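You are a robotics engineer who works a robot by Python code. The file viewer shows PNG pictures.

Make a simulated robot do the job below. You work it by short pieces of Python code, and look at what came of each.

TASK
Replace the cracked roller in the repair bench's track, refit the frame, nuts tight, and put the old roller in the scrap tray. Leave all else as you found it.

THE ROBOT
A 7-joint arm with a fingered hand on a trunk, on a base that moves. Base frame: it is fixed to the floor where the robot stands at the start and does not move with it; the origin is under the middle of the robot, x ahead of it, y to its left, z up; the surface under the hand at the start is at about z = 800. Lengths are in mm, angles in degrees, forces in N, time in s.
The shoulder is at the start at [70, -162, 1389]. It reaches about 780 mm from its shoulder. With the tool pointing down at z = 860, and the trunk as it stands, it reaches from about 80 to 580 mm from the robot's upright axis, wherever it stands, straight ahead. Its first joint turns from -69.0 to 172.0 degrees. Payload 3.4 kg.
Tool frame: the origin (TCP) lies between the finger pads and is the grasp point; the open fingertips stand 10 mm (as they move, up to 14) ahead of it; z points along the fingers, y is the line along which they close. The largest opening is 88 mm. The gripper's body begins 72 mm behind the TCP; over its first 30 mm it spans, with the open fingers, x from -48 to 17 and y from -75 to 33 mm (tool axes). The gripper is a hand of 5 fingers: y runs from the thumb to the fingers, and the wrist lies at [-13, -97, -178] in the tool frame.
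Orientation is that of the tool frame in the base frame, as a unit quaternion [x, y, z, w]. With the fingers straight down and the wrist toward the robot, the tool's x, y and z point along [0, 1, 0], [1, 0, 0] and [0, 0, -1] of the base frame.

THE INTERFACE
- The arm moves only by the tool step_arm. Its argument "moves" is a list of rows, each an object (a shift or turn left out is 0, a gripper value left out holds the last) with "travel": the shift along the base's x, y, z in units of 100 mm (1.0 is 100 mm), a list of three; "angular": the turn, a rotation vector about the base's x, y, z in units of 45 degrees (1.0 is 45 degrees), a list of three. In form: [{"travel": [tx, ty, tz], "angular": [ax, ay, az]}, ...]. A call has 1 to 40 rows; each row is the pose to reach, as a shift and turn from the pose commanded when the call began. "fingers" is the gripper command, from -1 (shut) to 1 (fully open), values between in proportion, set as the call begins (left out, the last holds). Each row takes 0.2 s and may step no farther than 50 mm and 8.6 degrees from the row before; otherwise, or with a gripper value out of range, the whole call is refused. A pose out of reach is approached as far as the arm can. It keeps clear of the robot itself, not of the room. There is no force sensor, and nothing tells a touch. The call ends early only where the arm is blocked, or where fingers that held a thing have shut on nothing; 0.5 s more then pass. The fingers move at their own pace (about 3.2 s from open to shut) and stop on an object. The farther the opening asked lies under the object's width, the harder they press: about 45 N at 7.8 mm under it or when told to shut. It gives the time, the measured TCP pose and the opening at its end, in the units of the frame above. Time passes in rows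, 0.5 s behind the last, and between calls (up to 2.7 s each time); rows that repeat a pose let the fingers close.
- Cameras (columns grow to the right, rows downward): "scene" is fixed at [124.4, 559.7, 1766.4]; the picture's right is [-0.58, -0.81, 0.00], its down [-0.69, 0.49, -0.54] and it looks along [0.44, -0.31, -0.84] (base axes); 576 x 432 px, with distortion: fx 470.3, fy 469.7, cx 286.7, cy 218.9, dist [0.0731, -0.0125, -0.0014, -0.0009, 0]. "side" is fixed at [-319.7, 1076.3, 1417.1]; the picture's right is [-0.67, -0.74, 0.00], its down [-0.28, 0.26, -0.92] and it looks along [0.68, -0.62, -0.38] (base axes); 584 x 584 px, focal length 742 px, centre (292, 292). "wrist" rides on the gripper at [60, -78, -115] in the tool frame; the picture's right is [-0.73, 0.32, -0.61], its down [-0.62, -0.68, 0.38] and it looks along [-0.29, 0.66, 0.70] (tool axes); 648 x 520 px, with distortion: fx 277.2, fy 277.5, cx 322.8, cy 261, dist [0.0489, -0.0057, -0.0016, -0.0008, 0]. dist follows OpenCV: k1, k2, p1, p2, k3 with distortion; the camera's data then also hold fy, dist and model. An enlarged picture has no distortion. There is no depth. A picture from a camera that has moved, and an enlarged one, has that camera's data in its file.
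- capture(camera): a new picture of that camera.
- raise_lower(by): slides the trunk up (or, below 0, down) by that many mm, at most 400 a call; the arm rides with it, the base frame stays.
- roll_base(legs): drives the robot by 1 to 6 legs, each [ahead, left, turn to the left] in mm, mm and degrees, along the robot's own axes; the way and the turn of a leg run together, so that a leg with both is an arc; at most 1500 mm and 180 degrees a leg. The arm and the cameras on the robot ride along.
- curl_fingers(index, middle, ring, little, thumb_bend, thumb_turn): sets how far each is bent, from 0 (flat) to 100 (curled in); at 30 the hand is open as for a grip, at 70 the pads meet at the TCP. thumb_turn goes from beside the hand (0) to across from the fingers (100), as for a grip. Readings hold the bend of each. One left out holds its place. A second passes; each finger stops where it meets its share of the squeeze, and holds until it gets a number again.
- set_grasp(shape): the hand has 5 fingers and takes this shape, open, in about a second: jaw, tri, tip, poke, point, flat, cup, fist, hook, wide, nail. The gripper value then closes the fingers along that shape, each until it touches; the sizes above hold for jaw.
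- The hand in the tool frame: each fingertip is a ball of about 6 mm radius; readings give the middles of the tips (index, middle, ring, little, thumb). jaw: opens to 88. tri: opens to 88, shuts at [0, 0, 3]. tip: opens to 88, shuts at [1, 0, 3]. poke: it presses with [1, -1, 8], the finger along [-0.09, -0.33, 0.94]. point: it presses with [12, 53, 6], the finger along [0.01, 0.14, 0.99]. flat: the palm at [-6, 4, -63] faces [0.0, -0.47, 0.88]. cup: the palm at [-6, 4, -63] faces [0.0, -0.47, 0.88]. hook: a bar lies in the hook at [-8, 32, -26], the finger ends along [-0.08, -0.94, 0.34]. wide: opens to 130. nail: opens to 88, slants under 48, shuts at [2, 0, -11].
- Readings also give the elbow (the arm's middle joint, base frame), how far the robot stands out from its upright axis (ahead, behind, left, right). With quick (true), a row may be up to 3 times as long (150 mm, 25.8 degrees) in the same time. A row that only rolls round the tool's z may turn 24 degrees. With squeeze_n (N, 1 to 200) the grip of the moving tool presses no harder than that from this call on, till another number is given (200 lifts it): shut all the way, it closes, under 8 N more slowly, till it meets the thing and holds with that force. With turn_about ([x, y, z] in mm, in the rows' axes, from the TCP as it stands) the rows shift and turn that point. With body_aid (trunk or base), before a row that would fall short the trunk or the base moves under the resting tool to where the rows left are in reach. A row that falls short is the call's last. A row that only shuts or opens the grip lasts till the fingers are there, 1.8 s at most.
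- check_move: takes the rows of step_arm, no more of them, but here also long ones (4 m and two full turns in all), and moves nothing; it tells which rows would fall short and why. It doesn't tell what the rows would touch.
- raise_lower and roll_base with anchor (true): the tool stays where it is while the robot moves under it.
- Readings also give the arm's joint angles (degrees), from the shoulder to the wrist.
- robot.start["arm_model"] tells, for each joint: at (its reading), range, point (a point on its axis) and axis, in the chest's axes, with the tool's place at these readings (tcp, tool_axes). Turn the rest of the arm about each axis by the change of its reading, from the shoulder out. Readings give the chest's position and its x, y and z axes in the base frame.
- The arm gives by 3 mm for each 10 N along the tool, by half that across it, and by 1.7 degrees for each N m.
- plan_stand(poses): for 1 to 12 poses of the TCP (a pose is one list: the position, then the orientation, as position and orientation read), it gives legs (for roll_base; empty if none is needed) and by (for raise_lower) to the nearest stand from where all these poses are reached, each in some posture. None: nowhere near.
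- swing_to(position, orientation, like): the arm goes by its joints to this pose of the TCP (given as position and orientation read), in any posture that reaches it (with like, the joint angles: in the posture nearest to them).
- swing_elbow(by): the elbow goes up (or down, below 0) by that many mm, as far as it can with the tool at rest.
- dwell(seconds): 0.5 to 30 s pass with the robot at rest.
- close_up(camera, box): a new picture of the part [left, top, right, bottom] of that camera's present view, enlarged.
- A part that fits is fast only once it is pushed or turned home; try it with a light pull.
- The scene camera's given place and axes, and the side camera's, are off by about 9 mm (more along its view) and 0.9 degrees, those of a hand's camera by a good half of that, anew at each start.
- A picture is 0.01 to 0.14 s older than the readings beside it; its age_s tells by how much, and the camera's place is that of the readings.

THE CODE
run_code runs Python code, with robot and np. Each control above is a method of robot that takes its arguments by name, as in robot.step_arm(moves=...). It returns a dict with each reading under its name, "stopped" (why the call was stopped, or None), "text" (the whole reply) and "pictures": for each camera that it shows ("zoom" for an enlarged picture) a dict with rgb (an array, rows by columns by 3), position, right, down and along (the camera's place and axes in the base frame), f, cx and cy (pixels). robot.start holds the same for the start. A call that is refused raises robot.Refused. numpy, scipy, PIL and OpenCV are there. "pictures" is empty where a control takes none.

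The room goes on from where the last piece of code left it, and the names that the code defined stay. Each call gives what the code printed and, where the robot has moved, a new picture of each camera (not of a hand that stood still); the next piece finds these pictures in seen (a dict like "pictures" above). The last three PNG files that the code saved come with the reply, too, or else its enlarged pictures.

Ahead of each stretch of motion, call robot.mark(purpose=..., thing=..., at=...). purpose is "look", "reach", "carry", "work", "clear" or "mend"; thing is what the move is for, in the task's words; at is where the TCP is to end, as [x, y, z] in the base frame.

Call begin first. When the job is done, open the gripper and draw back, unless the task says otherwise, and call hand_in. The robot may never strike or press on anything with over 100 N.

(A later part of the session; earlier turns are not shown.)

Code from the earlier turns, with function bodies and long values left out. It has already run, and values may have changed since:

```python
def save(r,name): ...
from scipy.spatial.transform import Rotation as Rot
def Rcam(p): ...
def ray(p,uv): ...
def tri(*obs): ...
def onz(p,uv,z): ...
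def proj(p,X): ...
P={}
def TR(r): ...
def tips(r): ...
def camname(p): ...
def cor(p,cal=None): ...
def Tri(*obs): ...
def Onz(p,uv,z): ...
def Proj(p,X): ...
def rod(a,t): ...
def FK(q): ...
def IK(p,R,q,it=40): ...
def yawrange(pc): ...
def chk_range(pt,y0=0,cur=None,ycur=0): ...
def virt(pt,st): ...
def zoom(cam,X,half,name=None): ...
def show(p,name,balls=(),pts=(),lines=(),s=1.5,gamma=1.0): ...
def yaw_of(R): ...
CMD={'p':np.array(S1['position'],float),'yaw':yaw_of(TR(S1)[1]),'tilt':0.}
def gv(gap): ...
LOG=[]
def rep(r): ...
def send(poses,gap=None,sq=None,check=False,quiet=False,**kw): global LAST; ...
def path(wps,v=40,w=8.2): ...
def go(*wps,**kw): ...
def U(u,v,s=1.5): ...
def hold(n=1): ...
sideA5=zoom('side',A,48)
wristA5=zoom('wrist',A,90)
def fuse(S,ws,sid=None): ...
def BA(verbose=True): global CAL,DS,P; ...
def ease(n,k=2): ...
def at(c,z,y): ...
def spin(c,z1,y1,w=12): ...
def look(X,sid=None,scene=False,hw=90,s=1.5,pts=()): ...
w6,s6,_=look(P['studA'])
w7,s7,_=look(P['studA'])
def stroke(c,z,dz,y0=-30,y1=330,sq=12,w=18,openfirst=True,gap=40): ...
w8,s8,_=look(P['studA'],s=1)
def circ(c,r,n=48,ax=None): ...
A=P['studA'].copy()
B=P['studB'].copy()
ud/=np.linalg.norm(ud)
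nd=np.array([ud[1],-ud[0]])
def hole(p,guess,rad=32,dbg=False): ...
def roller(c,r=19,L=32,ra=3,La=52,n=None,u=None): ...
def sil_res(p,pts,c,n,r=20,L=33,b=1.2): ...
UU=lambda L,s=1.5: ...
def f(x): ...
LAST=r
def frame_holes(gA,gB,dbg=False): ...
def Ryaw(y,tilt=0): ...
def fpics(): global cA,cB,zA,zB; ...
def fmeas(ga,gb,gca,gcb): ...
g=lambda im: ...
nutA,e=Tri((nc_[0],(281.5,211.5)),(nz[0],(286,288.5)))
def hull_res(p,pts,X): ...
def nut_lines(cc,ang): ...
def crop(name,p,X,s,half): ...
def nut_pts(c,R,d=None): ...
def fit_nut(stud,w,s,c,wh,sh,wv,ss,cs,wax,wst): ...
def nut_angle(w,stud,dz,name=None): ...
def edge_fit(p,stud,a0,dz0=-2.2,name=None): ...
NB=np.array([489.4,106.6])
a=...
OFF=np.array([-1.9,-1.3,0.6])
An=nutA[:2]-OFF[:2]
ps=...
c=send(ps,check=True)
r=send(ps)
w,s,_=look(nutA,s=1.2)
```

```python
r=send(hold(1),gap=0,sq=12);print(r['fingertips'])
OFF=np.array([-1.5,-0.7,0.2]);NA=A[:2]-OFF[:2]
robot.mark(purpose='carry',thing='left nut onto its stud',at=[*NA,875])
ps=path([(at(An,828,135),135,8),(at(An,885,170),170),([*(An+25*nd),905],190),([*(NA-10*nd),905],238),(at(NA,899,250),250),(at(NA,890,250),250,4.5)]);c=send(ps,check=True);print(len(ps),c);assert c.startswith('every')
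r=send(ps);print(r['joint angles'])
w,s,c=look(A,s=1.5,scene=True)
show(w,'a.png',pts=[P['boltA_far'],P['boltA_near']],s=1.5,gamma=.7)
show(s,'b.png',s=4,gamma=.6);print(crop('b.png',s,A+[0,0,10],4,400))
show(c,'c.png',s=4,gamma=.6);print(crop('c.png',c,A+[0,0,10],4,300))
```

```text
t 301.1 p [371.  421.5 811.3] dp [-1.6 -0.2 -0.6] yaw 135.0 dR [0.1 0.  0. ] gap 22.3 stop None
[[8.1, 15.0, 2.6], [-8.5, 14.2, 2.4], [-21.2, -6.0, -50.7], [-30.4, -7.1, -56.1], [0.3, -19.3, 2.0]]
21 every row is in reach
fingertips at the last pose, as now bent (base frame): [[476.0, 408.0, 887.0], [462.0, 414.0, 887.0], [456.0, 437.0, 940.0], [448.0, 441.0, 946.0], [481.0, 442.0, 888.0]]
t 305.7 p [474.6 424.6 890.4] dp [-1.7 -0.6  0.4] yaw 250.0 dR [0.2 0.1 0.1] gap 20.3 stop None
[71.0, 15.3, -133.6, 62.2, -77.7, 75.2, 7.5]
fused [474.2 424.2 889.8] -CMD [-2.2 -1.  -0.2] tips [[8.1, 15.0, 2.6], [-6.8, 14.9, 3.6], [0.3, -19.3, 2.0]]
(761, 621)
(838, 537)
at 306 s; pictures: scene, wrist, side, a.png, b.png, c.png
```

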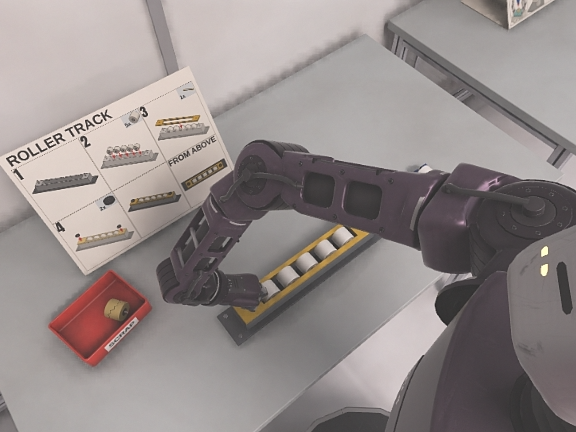

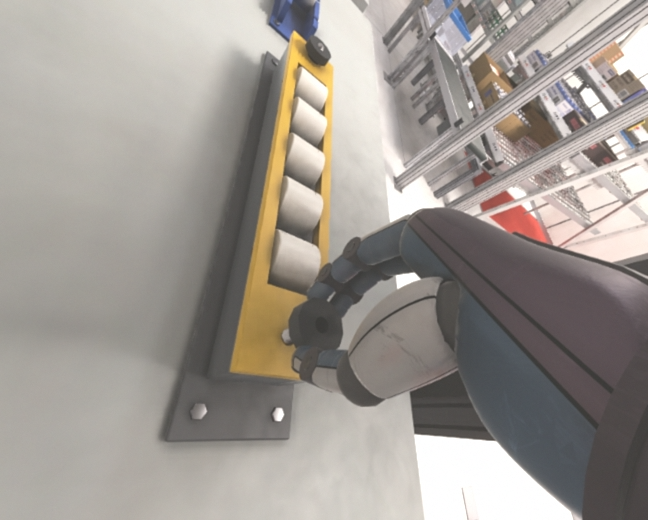

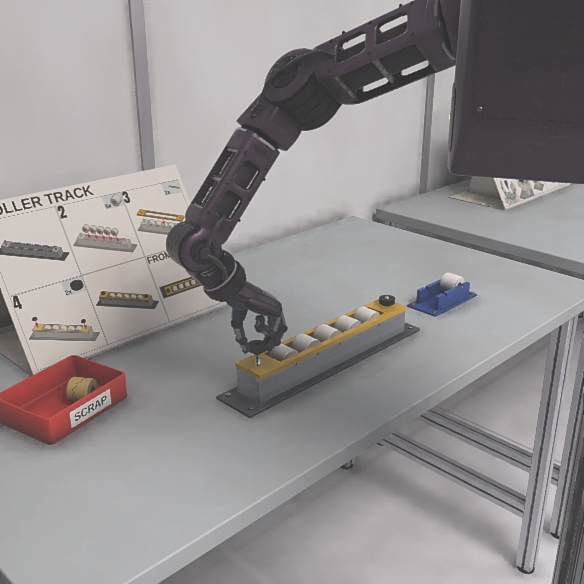

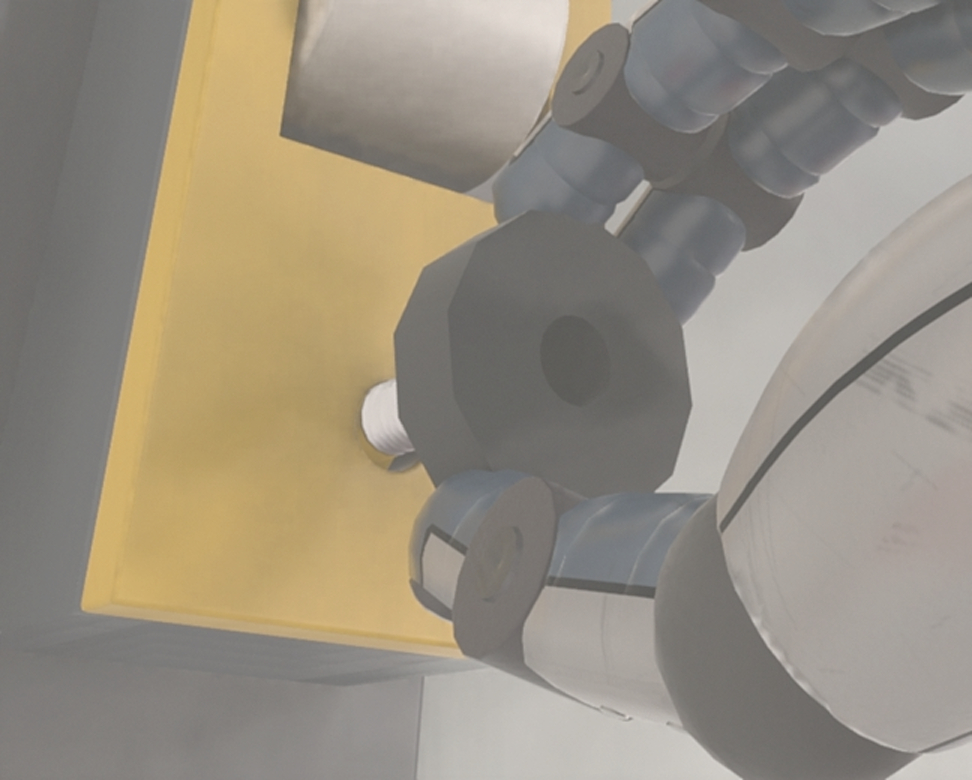

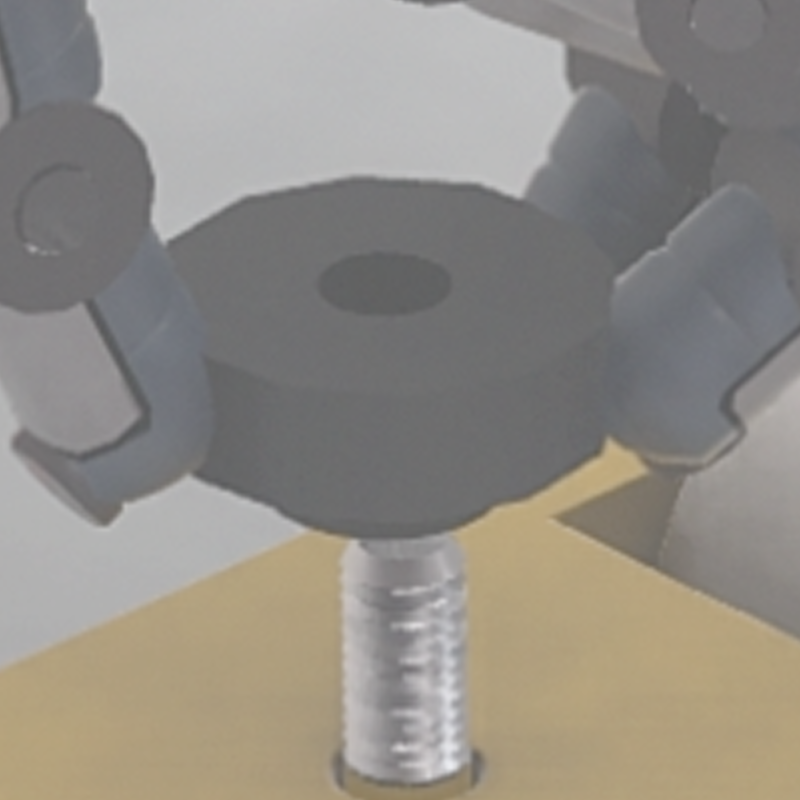

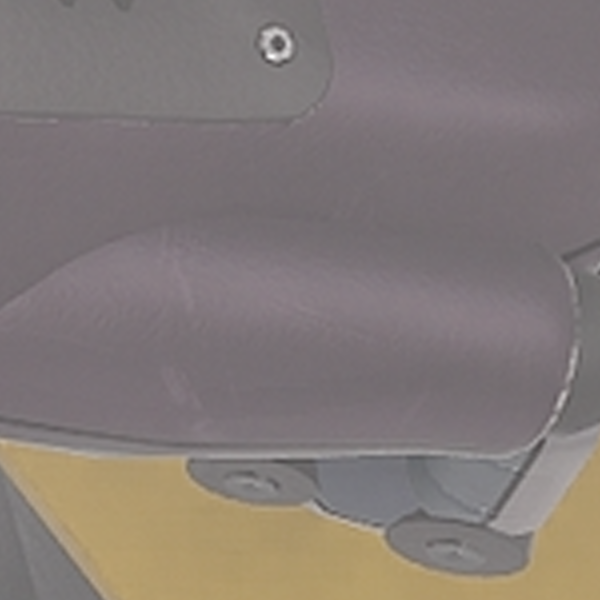

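```python
wb=zoom('wrist',(P['boltA_far']+P['boltA_near'])/2,80);fuse(dict(LOG[-1][1]),[wb])
show(wb,'a.png',pts=[P['boltA_far'],P['boltA_near']],s=1.5)
base=A-[0,0,15.8];dw=Onz(w,U(393,417),base[2])-base;print('stud base seen off by',dw)
w2=dict(w);w2['position']=w['position']-dw
for ww in (w,w2):
    X,e=Tri((ww,U(574,360)),(s,U(384+761,283+621,4)));print(X-A,e)
for dz in (17.5,18,18.5,19): print(dz,Onz(s,U(384+761,283+621,4),A[2]+dz)-A,Onz(w2,U(574,360),A[2]+dz)-A)
show(w,'b.png',lines=[circ(base+dw,4),circ(base+dw+[0,0,4],4)],s=1.5,gamma=.7)
```

```text
stud base seen off by [ 1.4 -0.1  0. ]
[ 1.3  0.5 17.8] [np.float64(0.3645773700737578), np.float64(0.3645773700737609)]
[ 0.5  1.  18.4] [np.float64(0.22044819215625597), np.float64(0.22044819215623526)]
17.5 [ 1.9 -0.4 17.5] [-0.   0.9 17.5]
18 [ 1.1  0.2 18. ] [ 0.3  1.1 18. ]
18.5 [ 0.4  0.8 18.5] [ 0.7  1.3 18.5]
19 [-0.4  1.5 19. ] [ 1.1  1.5 19. ]
at 306 s; pictures: a.png, b.png
```

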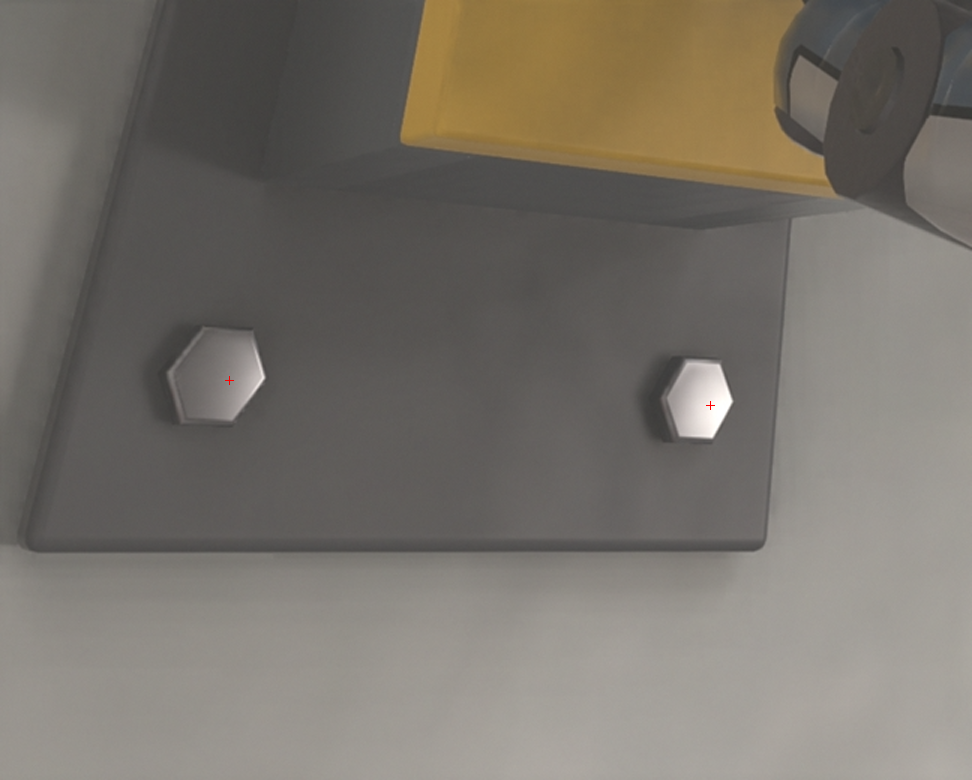

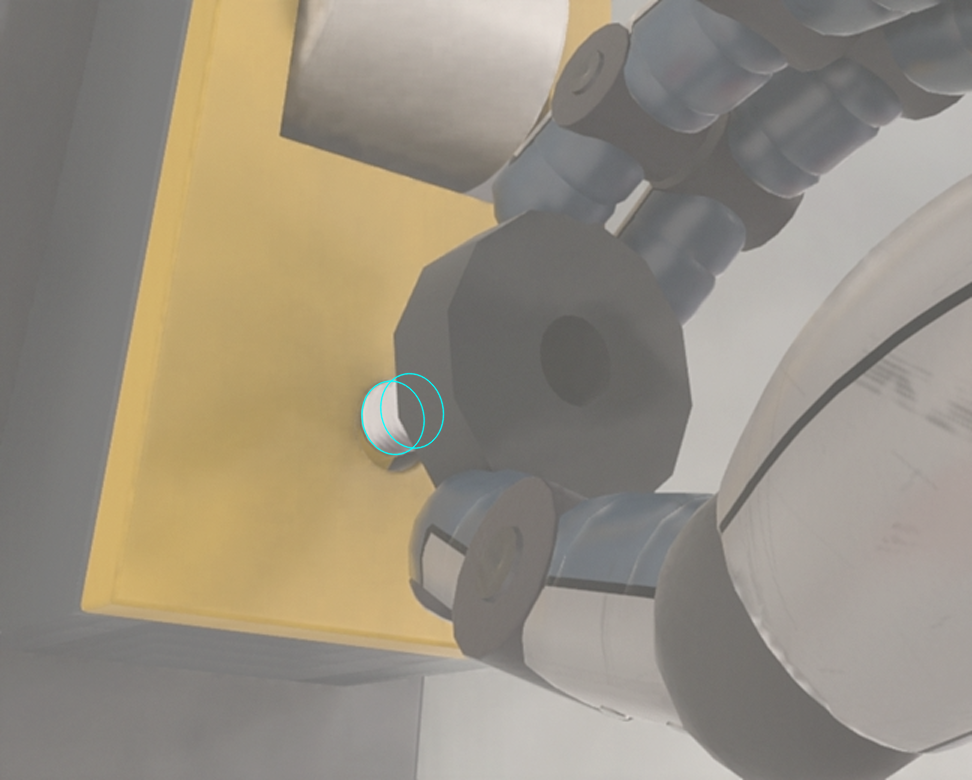

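```python
pA=CMD['p'][:2]+[-0.6,-1.0]
r=go(([*pA,888.5],250,2),([*pA,882],250,2.2))
w,s,_=look(A,s=1.2)
show(s,'b.png',pts=[A+[0,0,10.4]],s=4,gamma=.6);print(crop('b.png',s,A+[0,0,5],4,400))
```

```text
t 306.8 p [474.  424.8 883. ] dp [-1.7  0.6  1. ] yaw 250.0 dR [0.2 0.1 0.1] gap 20.3 stop None
fused [473.5 424.3 882.5] -CMD [-2.3  0.1  0.5] tips [[8.1, 15.0, 2.6], [-6.8, 14.9, 3.6], [0.6, -19.1, 2.4]]
(763, 691)
at 307 s; pictures: scene, wrist, side, a.png, b.png
```

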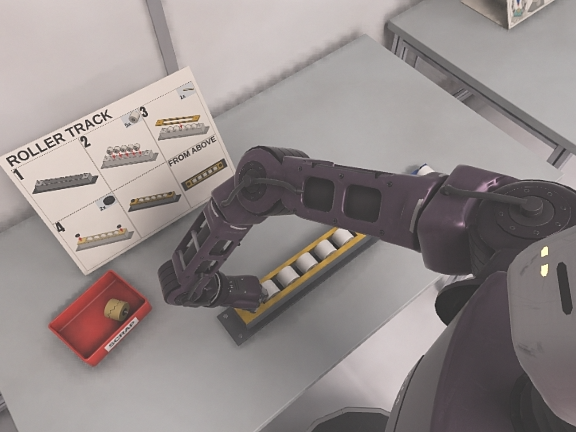

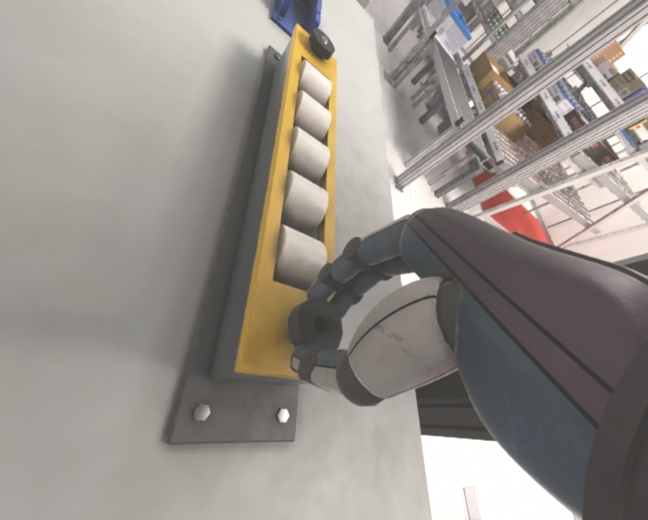

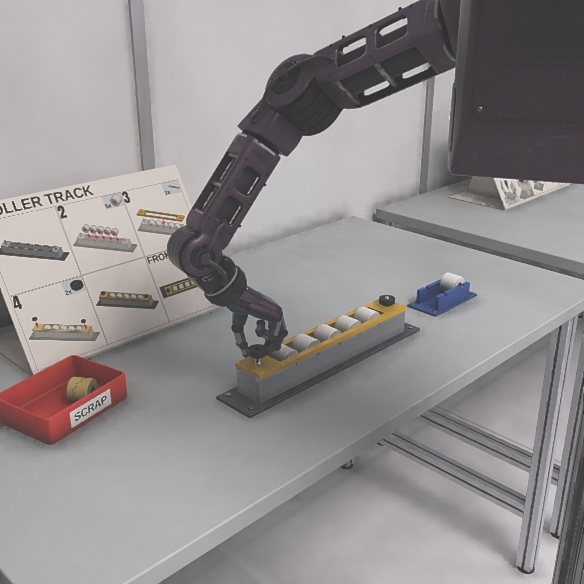

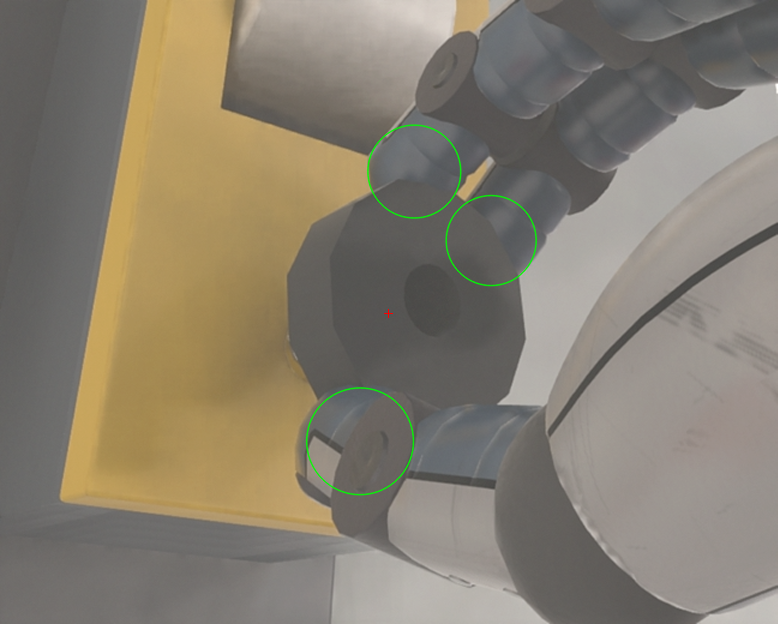

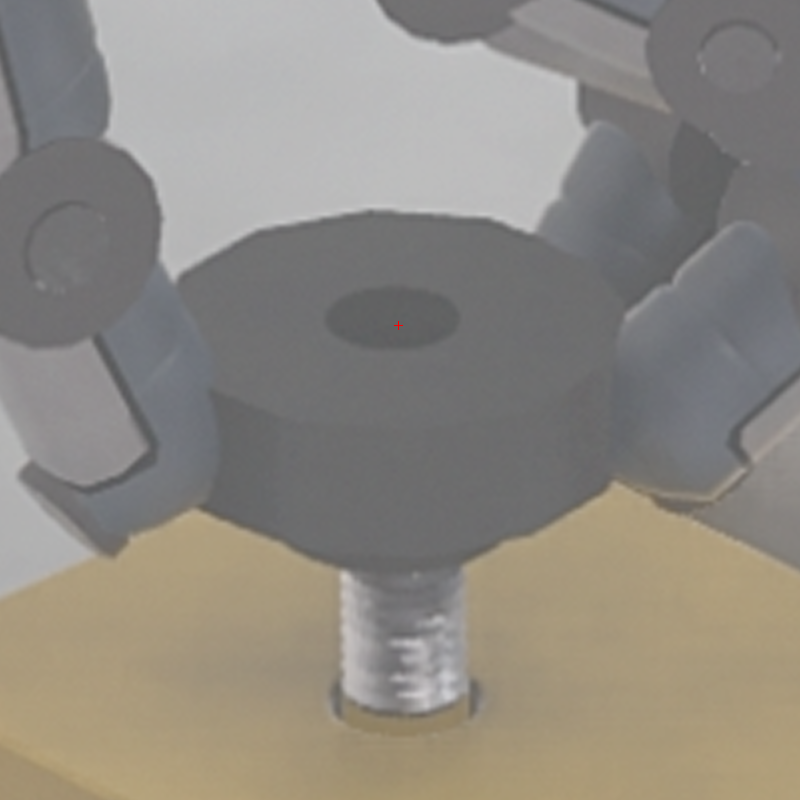

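```python
pA=pA+[-0.2,-0.3]
r=go(([*pA,873.0],250,2.5))
sz=zoom('side',A,48);wz=zoom('wrist',A,90);fuse(LAST,[wz]);a=nut_angle(wz,A,3);x=edge_fit(sz,A,a,3)
assert x[1]<3.6
robot.mark(purpose='work',thing='left nut: screw on',at=[*NA,870])
GX=np.array([0.3,-1.2,0]);NA=np.array([476.2,425.1])
r=send(spin(NA,871.9,-35,w=16));print(r['fingertips'])
w,s,_=look(A,s=1.3);a=nut_angle(w,A,2);x=edge_fit(s,A,a,2)
```

```text
t 307.9 p [472.8 423.8 874.8] dp [-2.7 -0.1  1.8] yaw 250.0 dR [ 0.2 -0.   0.1] gap 20.0 stop None
nut angle 25.5  in hand 15.5 shift [1.3 0.4] n 219 inl 200
dx -0.05 dz 3.09 ang 25.6 grow -0.00 n 140 inl 139
t 312.3 p [475.9 423.  874.3] dp [-1.1 -1.2  2.4] yaw -35.0 dR [ 0.2 -0.   0. ] gap 21.1 stop None
[[6.3, 15.8, 3.1], [-7.0, 15.0, 3.6], [-21.2, -3.1, -55.1], [-31.2, -4.8, -58.6], [0.0, -19.0, 2.3]]
fused [475.1 423.6 874. ] -CMD [-1.9 -0.6  2.1] tips [[6.3, 15.8, 3.1], [-7.0, 15.0, 3.6], [0.0, -19.0, 2.3]]
nut angle 10.4  in hand 15.4 shift [0.4 0.1] n 215 inl 179
dx -0.02 dz 2.12 ang 9.8 grow -0.01 n 144 inl 133
at 312 s; pictures: scene, wrist, side, a.png, b.png
```

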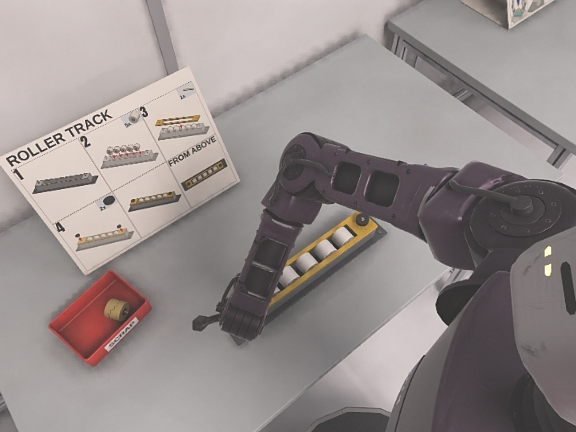

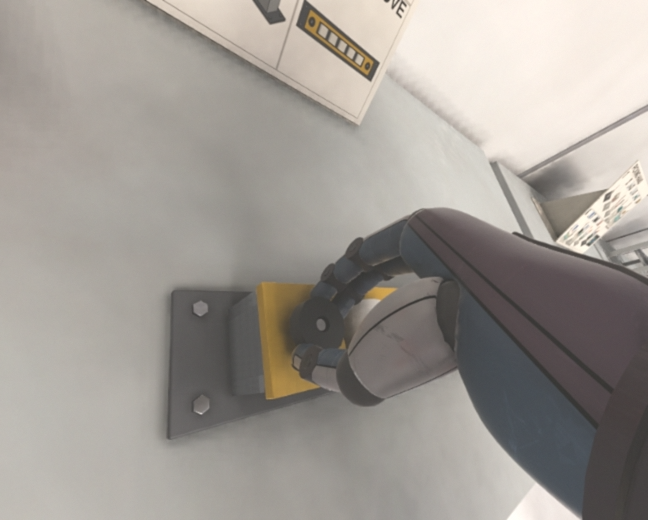

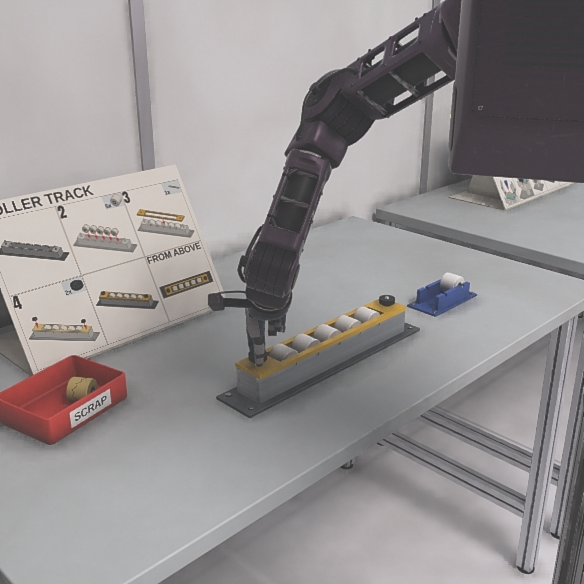

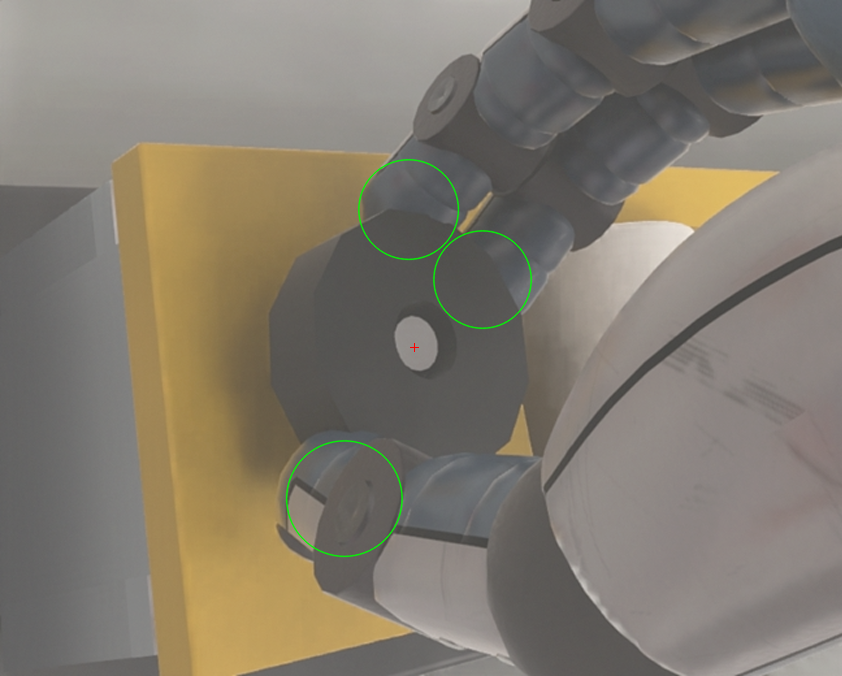

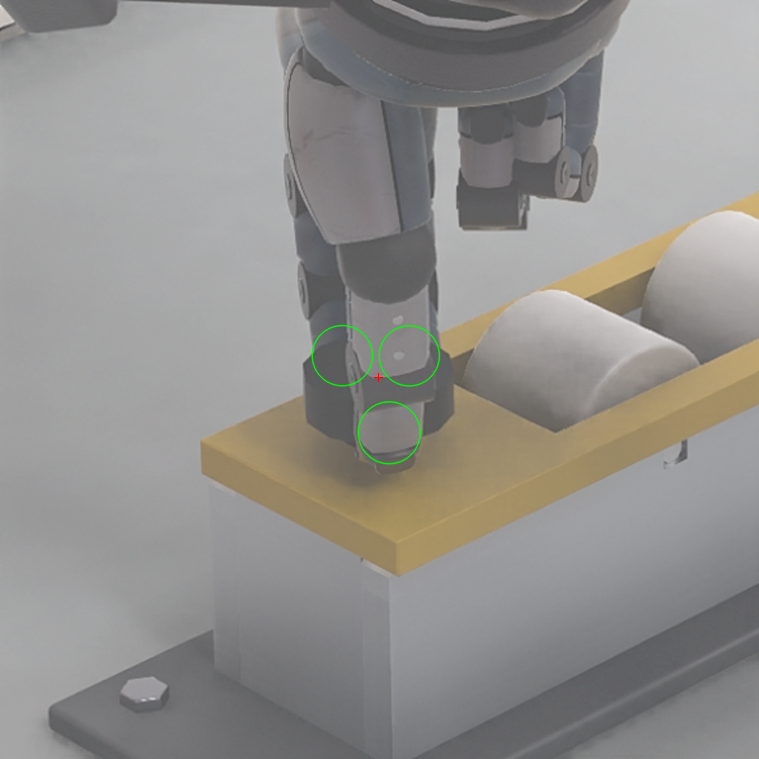

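```python
send(hold(1),gap=40,quiet=True)
GX=np.array([-0.3,0,0]);NA=np.array([476.2,425.3])
stroke(NA,873.8,-1.4,y0=335,y1=-35,openfirst=False)
stroke(NA,872.5,-1.4,y0=335,y1=-35)
stroke(NA,871.2,-1.4,y0=335,y1=-35)
w,s,_=look(A,s=1.3);a=nut_angle(w,A,-1.7);x=edge_fit(s,A,a,-1.7)
```

```text
t 319.5 p [474.3 424.6 873.4] dp [-2.  -1.  -0.4] yaw 335.0 dR [ 0.2  0.1 -0.2] gap 22.2 stop None
t 324.8 p [474.1 423.8 872.9] dp [-2.3 -1.7  0.5] yaw -35.0 dR [ 0.   0.  -0.2] gap 21.4 stop None
rise -0.5 [[8.1, 16.2, 3.3], [-6.8, 14.9, 2.9], [0.1, -18.2, 2.2]]
t 331.9 p [473.6 425.7 872.5] dp [-2.7  0.1  0. ] yaw 335.0 dR [ 0.   0.4 -0.2] gap 22.0 stop None
t 337.0 p [474.5 425.1 872.6] dp [-1.9 -0.4  1.5] yaw -35.0 dR [-0.  -0.2  0. ] gap 22.0 stop None
rise 0.1 [[7.7, 17.3, 3.1], [-6.9, 18.1, 3.1], [0.2, -17.2, 2.2]]
t 344.3 p [473.7 425.3 871.2] dp [-2.6 -0.3  0. ] yaw 335.0 dR [ 0.   0.2 -0. ] gap 21.2 stop None
t 349.3 p [475.  424.1 869. ] dp [-1.4 -1.4 -0.8] yaw -35.0 dR [ 0.1 -0.1  0. ] gap 21.0 stop None
rise -2.2 [[7.8, 16.2, 2.2], [-7.8, 17.5, 3.1], [1.0, -16.4, 1.9]]
fused [474.5 424.3 868.8] -CMD [-1.9 -1.2 -1. ] tips [[7.8, 16.2, 2.2], [-7.8, 17.5, 3.1], [1.0, -16.4, 1.9]]
nut angle 16.8  in hand 21.8 shift [0.2 0.6] n 231 inl 147
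dx 0.07 dz -1.36 ang 8.5 grow 0.10 n 110 inl 79
at 349 s; pictures: scene, wrist, side, a.png, b.png
```

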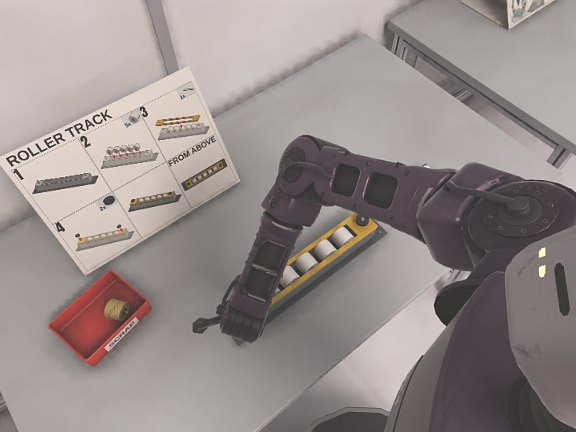

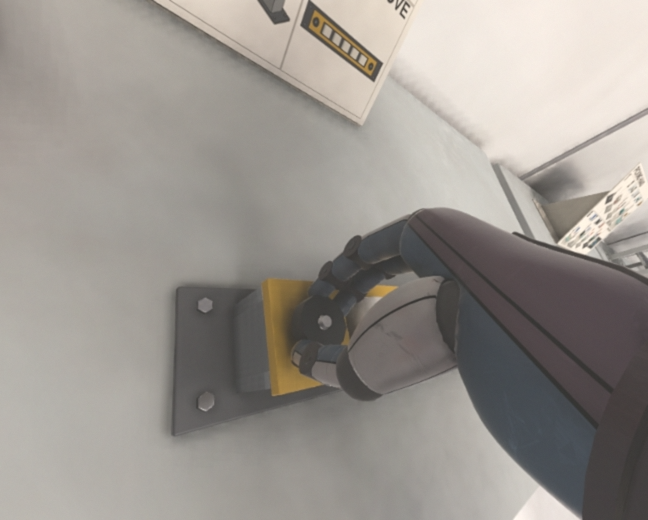

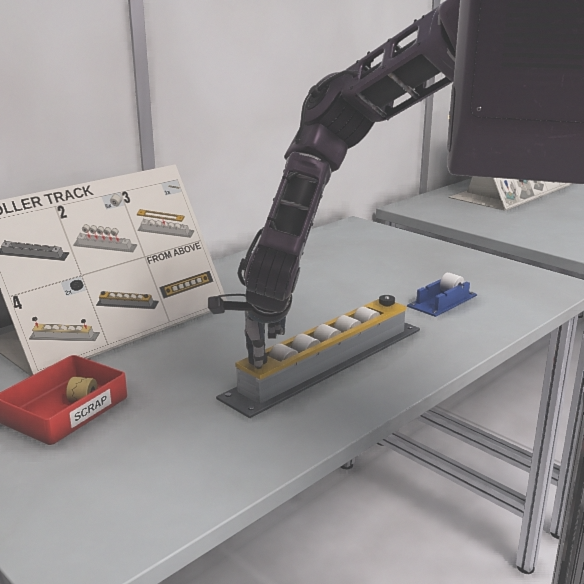

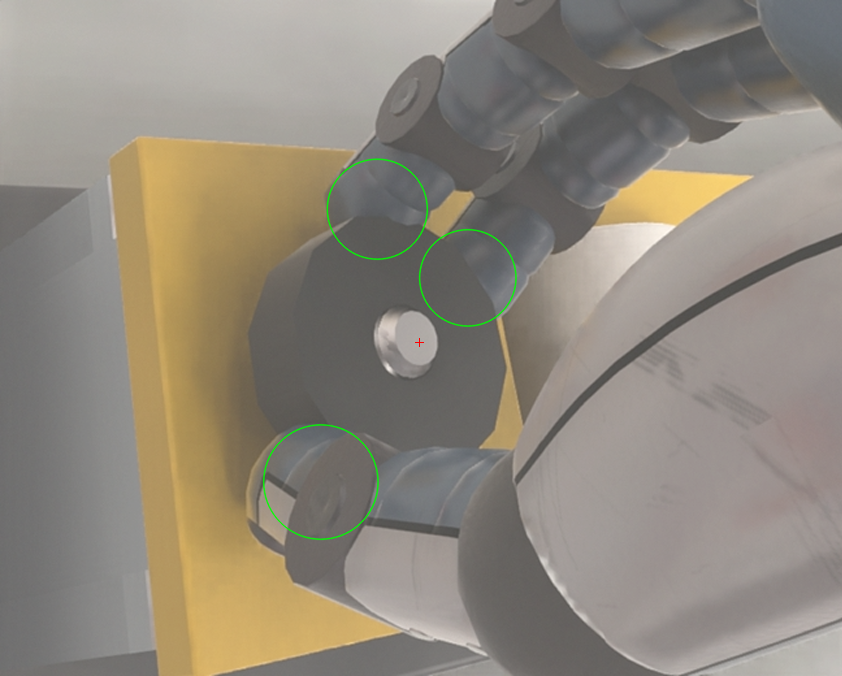

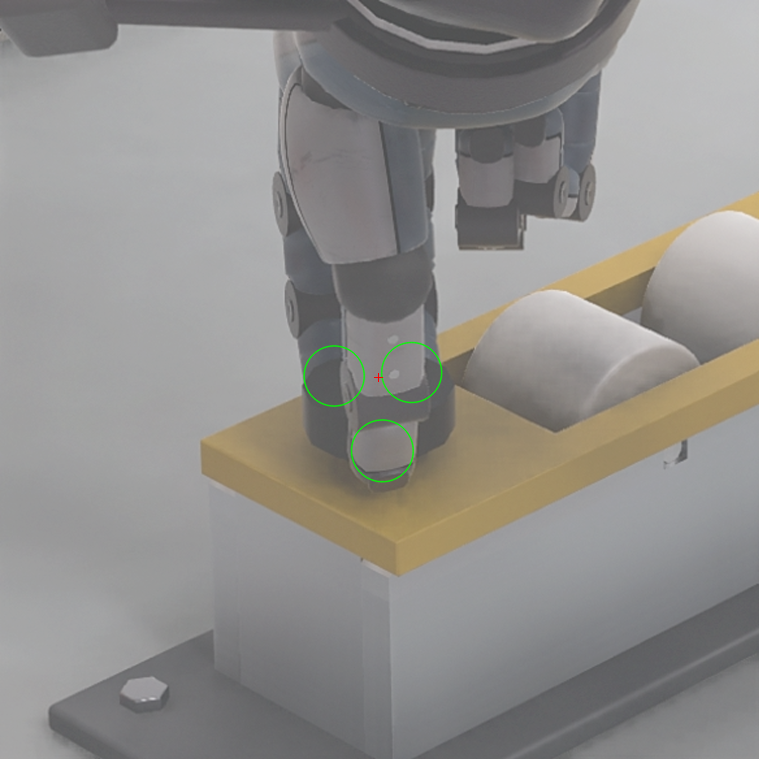

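```python
send(hold(1),gap=40,quiet=True)
GX=np.array([0.2,0,0]);NA=np.array([476.4,425.4])
robot.mark(purpose='work',thing='left nut: tighten',at=[*NA,870])
send(spin(NA,870.2,242,w=22))
w,s,_=look(A,s=1.3);a=nut_angle(w,A,-1.7);x=edge_fit(s,A,a,-1.7)
rem=(x[1]+1.94)/1.25*360;print('to seat',rem);assert 0<rem<140
r=send(hold(3),gap=0,sq=32);w,s,_=look(A);nut_angle(w,A,-1.7)
r=send(spin(NA,869.9,242-rem-85,w=9))
w,s,_=look(A);a=nut_angle(w,A,-2,'a.png');edge_fit(s,A,a)
```

```text
t 354.3 p [474.  425.4 870.5] dp [-2.2 -0.1  0.3] yaw 242.0 dR [-0.  -0.1  0.2] gap 39.4 stop None
fused [474.  424.9 870.4] -CMD [-2.2 -0.6  0.2] tips [[7.0, 26.5, 3.4], [-7.2, 25.2, 3.4], [-0.6, -27.1, 3.1]]
nut angle 17.6  in hand 15.6 shift [0.3 0.2] n 293 inl 217
dx -0.05 dz -1.69 ang 17.1 grow -0.02 n 199 inl 196
to seat 70.70829558747423
t 356.5 p [474.3 425.7 871. ] dp [-1.9  0.2  0.8] yaw 242.0 dR [ 0.  0. -0.] gap 17.6 stop None
fused [473.7 424.9 869.9] -CMD [-2.5 -0.6 -0.3] tips [[8.3, 15.9, 3.0], [-6.7, 14.9, 2.6], [-0.7, -17.1, 1.8]]
nut angle 18.0  in hand 16.0 shift [ 1.5 -0.3] n 231 inl 190
t 361.5 p [467.3 431.6 872.9] dp [-9.3  6.2  3. ] yaw 86.3 dR [0.7 1.  3. ] gap 0.1 stop stopped in row 20: the held thing left the tool; the commanded pose is now the measured one
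t: 361.5
position: [467.3, 431.6, 872.9]
orientation: [0.006, 1.0, 0.006, -0.009]
finger_gap: 0.1
shape: tri
bend: [72.0, 63.0, 100.0, 100.0, 83.0, 100.0]
fingertips: [[7.5, -0.2, 1.7], [-7.7, 11.1, 5.2], [-20.8, -4.3, -54.2], [-31.2, -5.7, -59.0], [-2.7, 13.2, -6.4]]
joint angles: [59.1, 47.4, -119.0, 83.3, -37.9, 4.5, 99.2]
elbow: [438.9, 185.4, 1261.8]
joints allow a turn about the tool's z of: [150.0, -270.0]
trunk travel left (down, up): [-875.0, 65.0]
robot x, y, heading: [29.4, 379.3, 29.7]
stands out: [463.0, 261.0, 261.0, 446.0]
chest position: [28.5, 378.5, 1388.5]
chest axes: [[0.8678, 0.4969, -0.0004], [-0.4969, 0.8678, 0.0001], [0.0004, 0.0001, 1.0]]
stopped in row 20: the held thing left the tool; the commanded pose is now the measured one
Traceback (most recent call last):
  File "code83", line 8, in <module>
    r=send(spin(NA,869.9,242-rem-85,w=9))
  File "code15", line 25, in send
    if r['stopped']: print(r['text']); raise RuntimeError('stopped')
                                       ^^^^^^^^^^^^^^^^^^^^^^^^^^^^^
RuntimeError: stopped
at 362 s; pictures: scene, wrist, side, a.png, b.png
```

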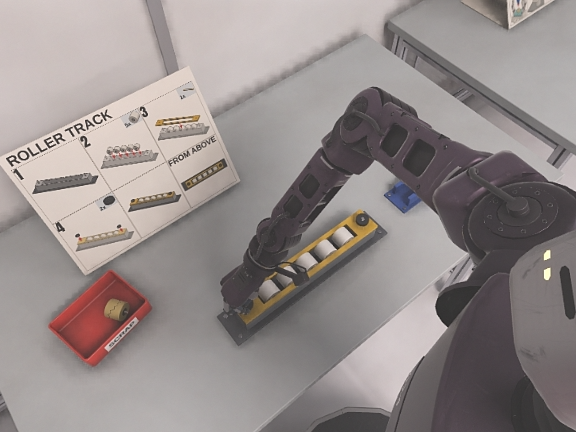

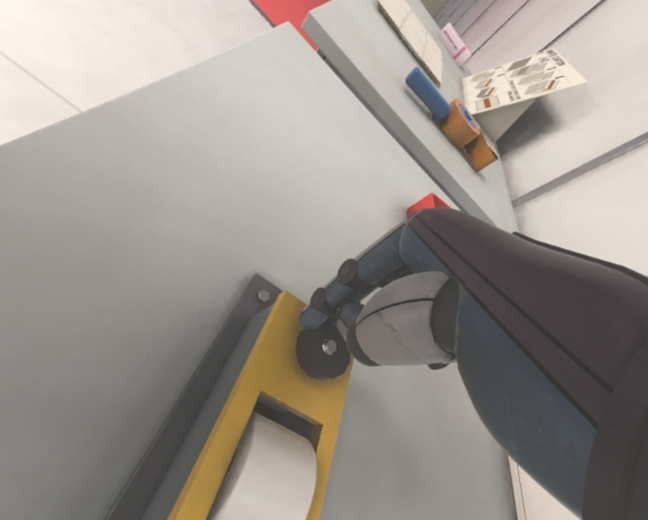

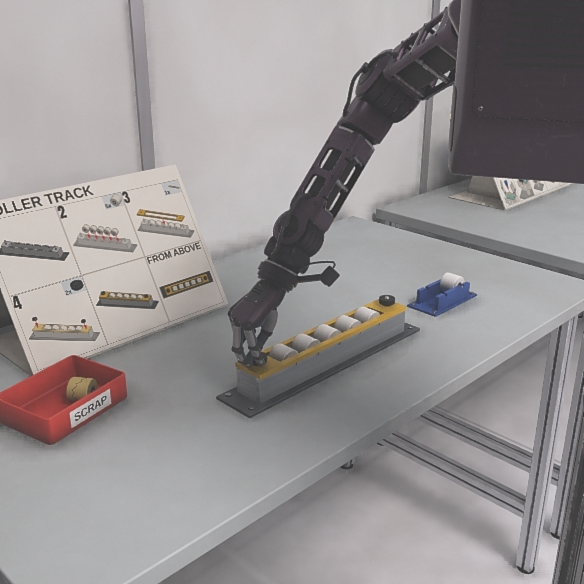

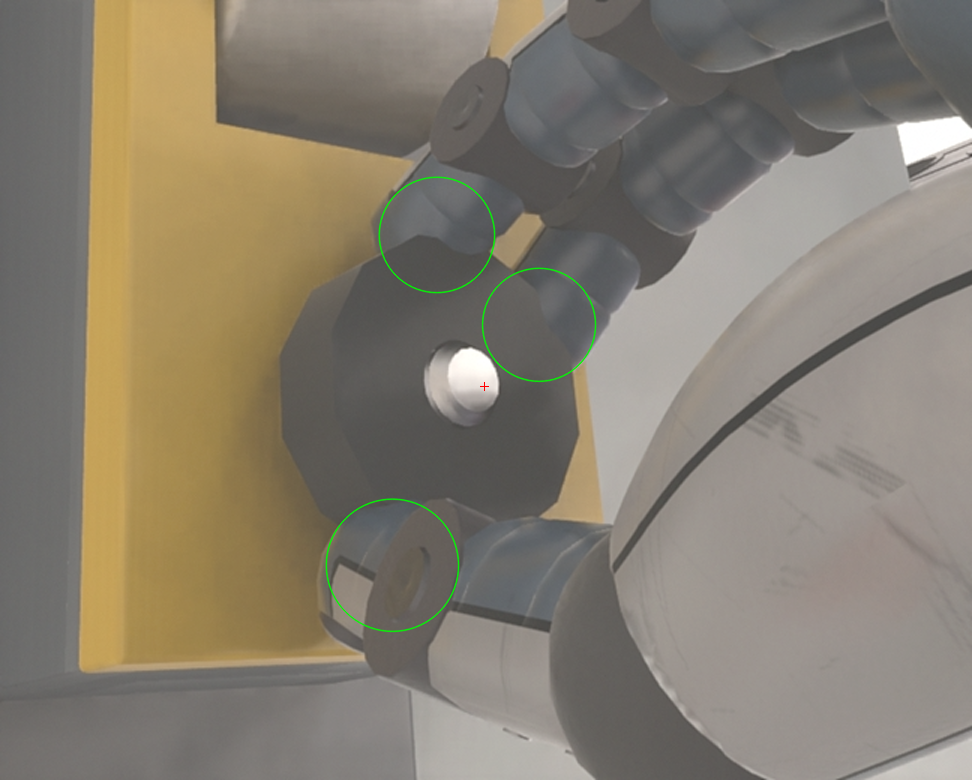

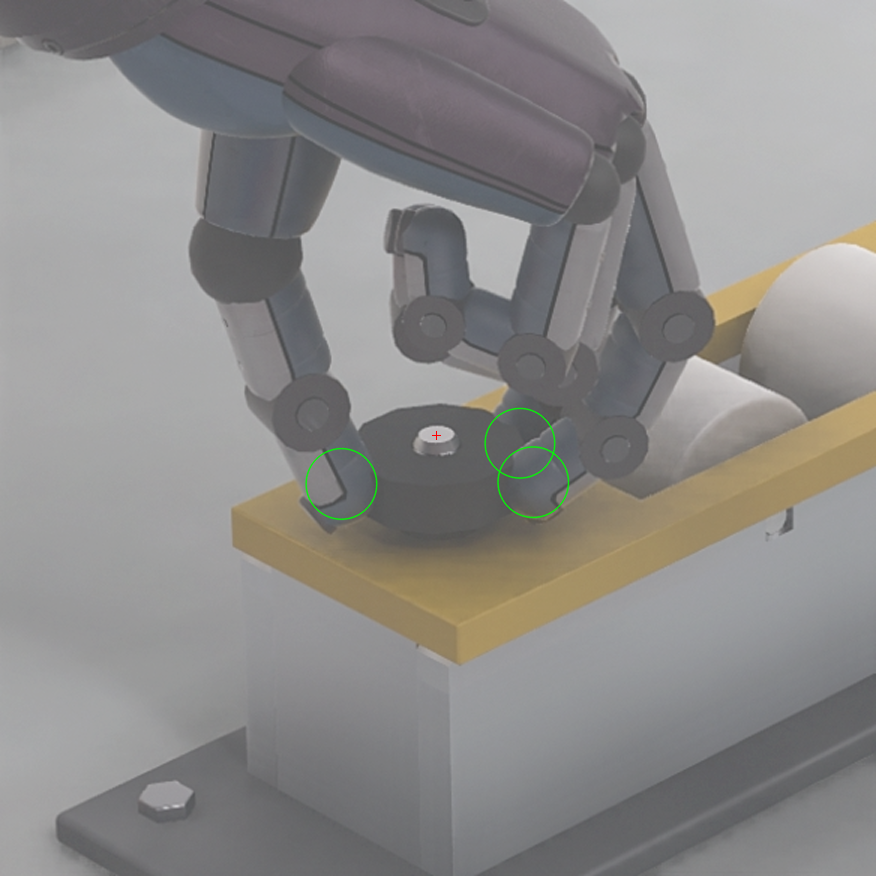

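```python
p,R=TR(LAST);Rm=R.copy();CMD['p']=p.copy();CMD['yaw']=yaw_of(R);CMD['tilt']=0.
w,s,c=look(A,s=1.3,scene=True);a=nut_angle(w,A,-2);edge_fit(s,A,a)
print(Rot.from_matrix(TR(LAST)[1]@Ryaw(CMD['yaw']).T).as_rotvec(degrees=True),CMD)
```

```text
fused [466.  432.3 872.3] -CMD [-1.3  0.7 -0.6] tips [[7.5, -0.2, 1.7], [-7.7, 11.1, 5.2], [-2.7, 13.2, -6.4]]
nut angle 29.8  in hand 0.5 shift [ 0.3 -0.6] n 230 inl 204
dx -0.14 dz -1.80 ang 0.7 grow 0.04 n 85 inl 83
[0.7 0.9 0.1] {'p': array([467.3, 431.6, 872.9]), 'yaw': np.float64(89.30630284281476), 'tilt': 0.0}
at 362 s; pictures: a.png, b.png, c.png
```

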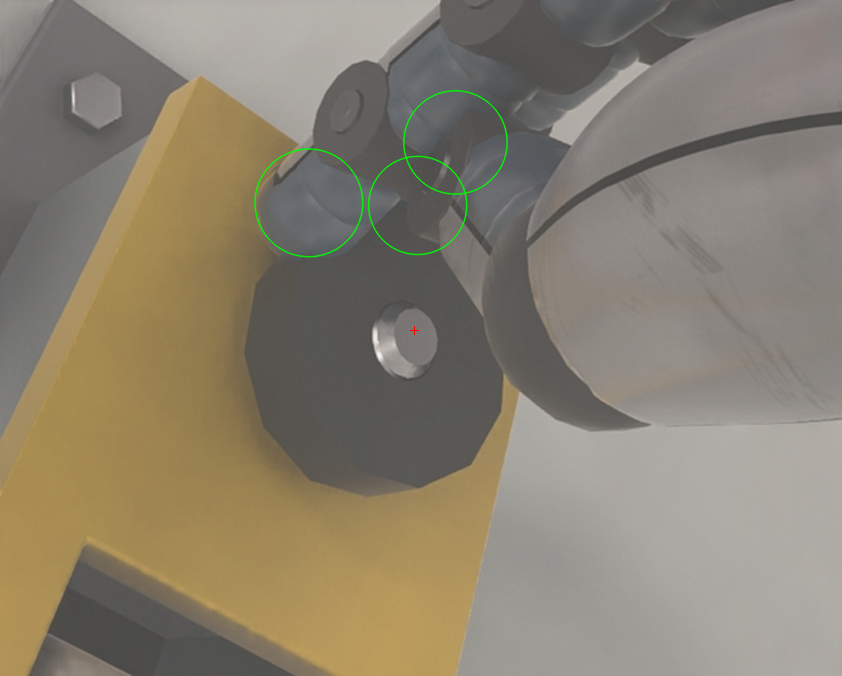

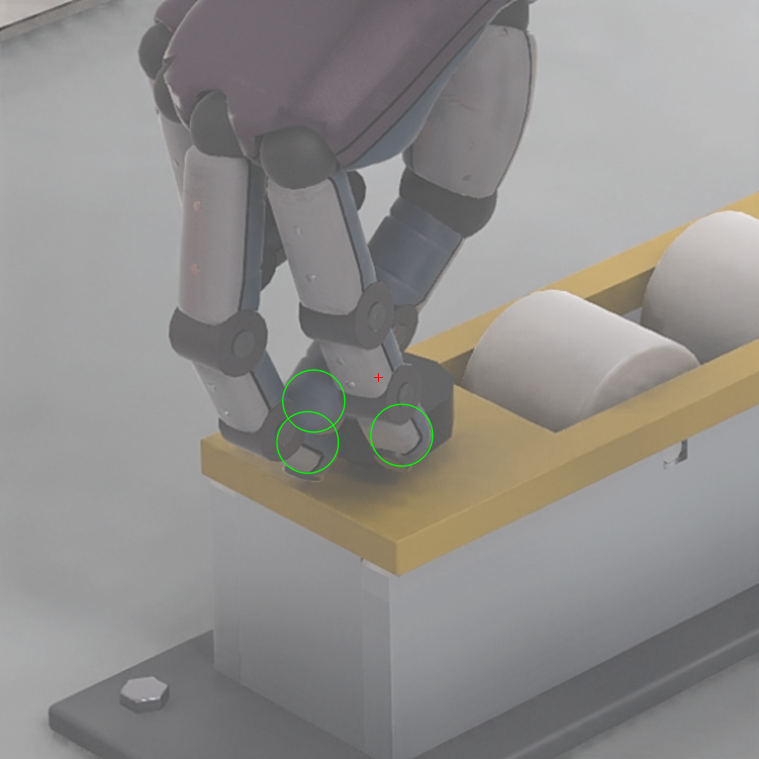

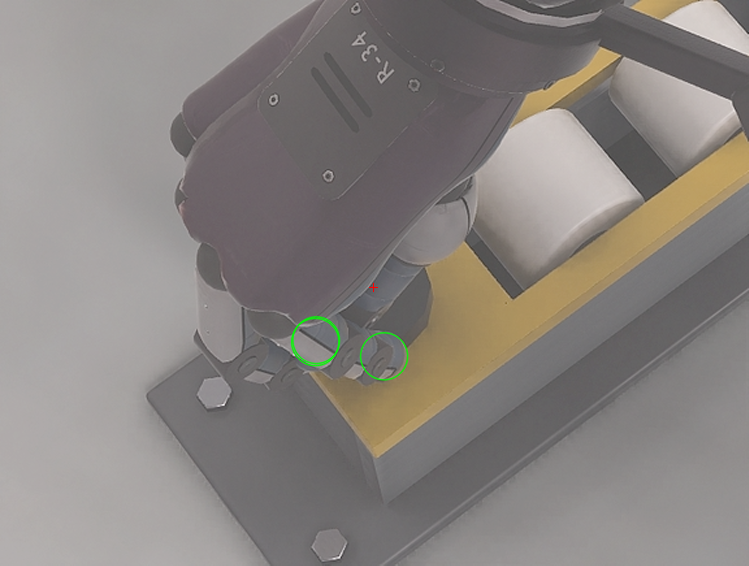

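```python
robot.mark(purpose='mend',thing='left nut: regrip after the thumb slipped',at=[*A[:2],870])
rows=[{'travel':[-0.015*min(1,k/2),0.015*min(1,k/2),0.17*k/4],'angular':[-0.7/45*k/4,-0.9/45*k/4,0]} for k in range(1,5)]
r=robot.step_arm(moves=rows,squeeze_n=8);LAST=r;CMD['p']=CMD['p']+[-1.5,1.5,17];rep(r)
YG=75
r=send(path([([*A[:2],888],YG,3)])+[(np.array([*A[:2],887]),YG,0.)],gap=43)
w,s,_=look(A,s=1.3);a=nut_angle(w,A,-2);edge_fit(s,A,a)
```

```text
t 363.1 p [468.7 430.6 890.1] dp [ 2.9 -2.5  0.2] yaw 89.3 dR [-0.  -0.2 -0.2] gap 0.1 stop None
t 364.7 p [476.2 421.3 887.5] dp [ 1.8 -3.4  0.5] yaw 75.0 dR [-0.1 -0.2 -0.2] gap 43.2 stop None
fused [476.7 421.3 887.3] -CMD [ 2.4 -3.4  0.3] tips [[7.1, 28.4, 3.3], [-8.0, 27.2, 4.6], [-1.0, -28.0, 3.3]]
nut angle 26.1  in hand 11.1 shift [-0. -1.] n 254 inl 243
dx -0.06 dz -1.78 ang 27.0 grow -0.01 n 223 inl 222
at 365 s; pictures: scene, wrist, side, a.png, b.png
```

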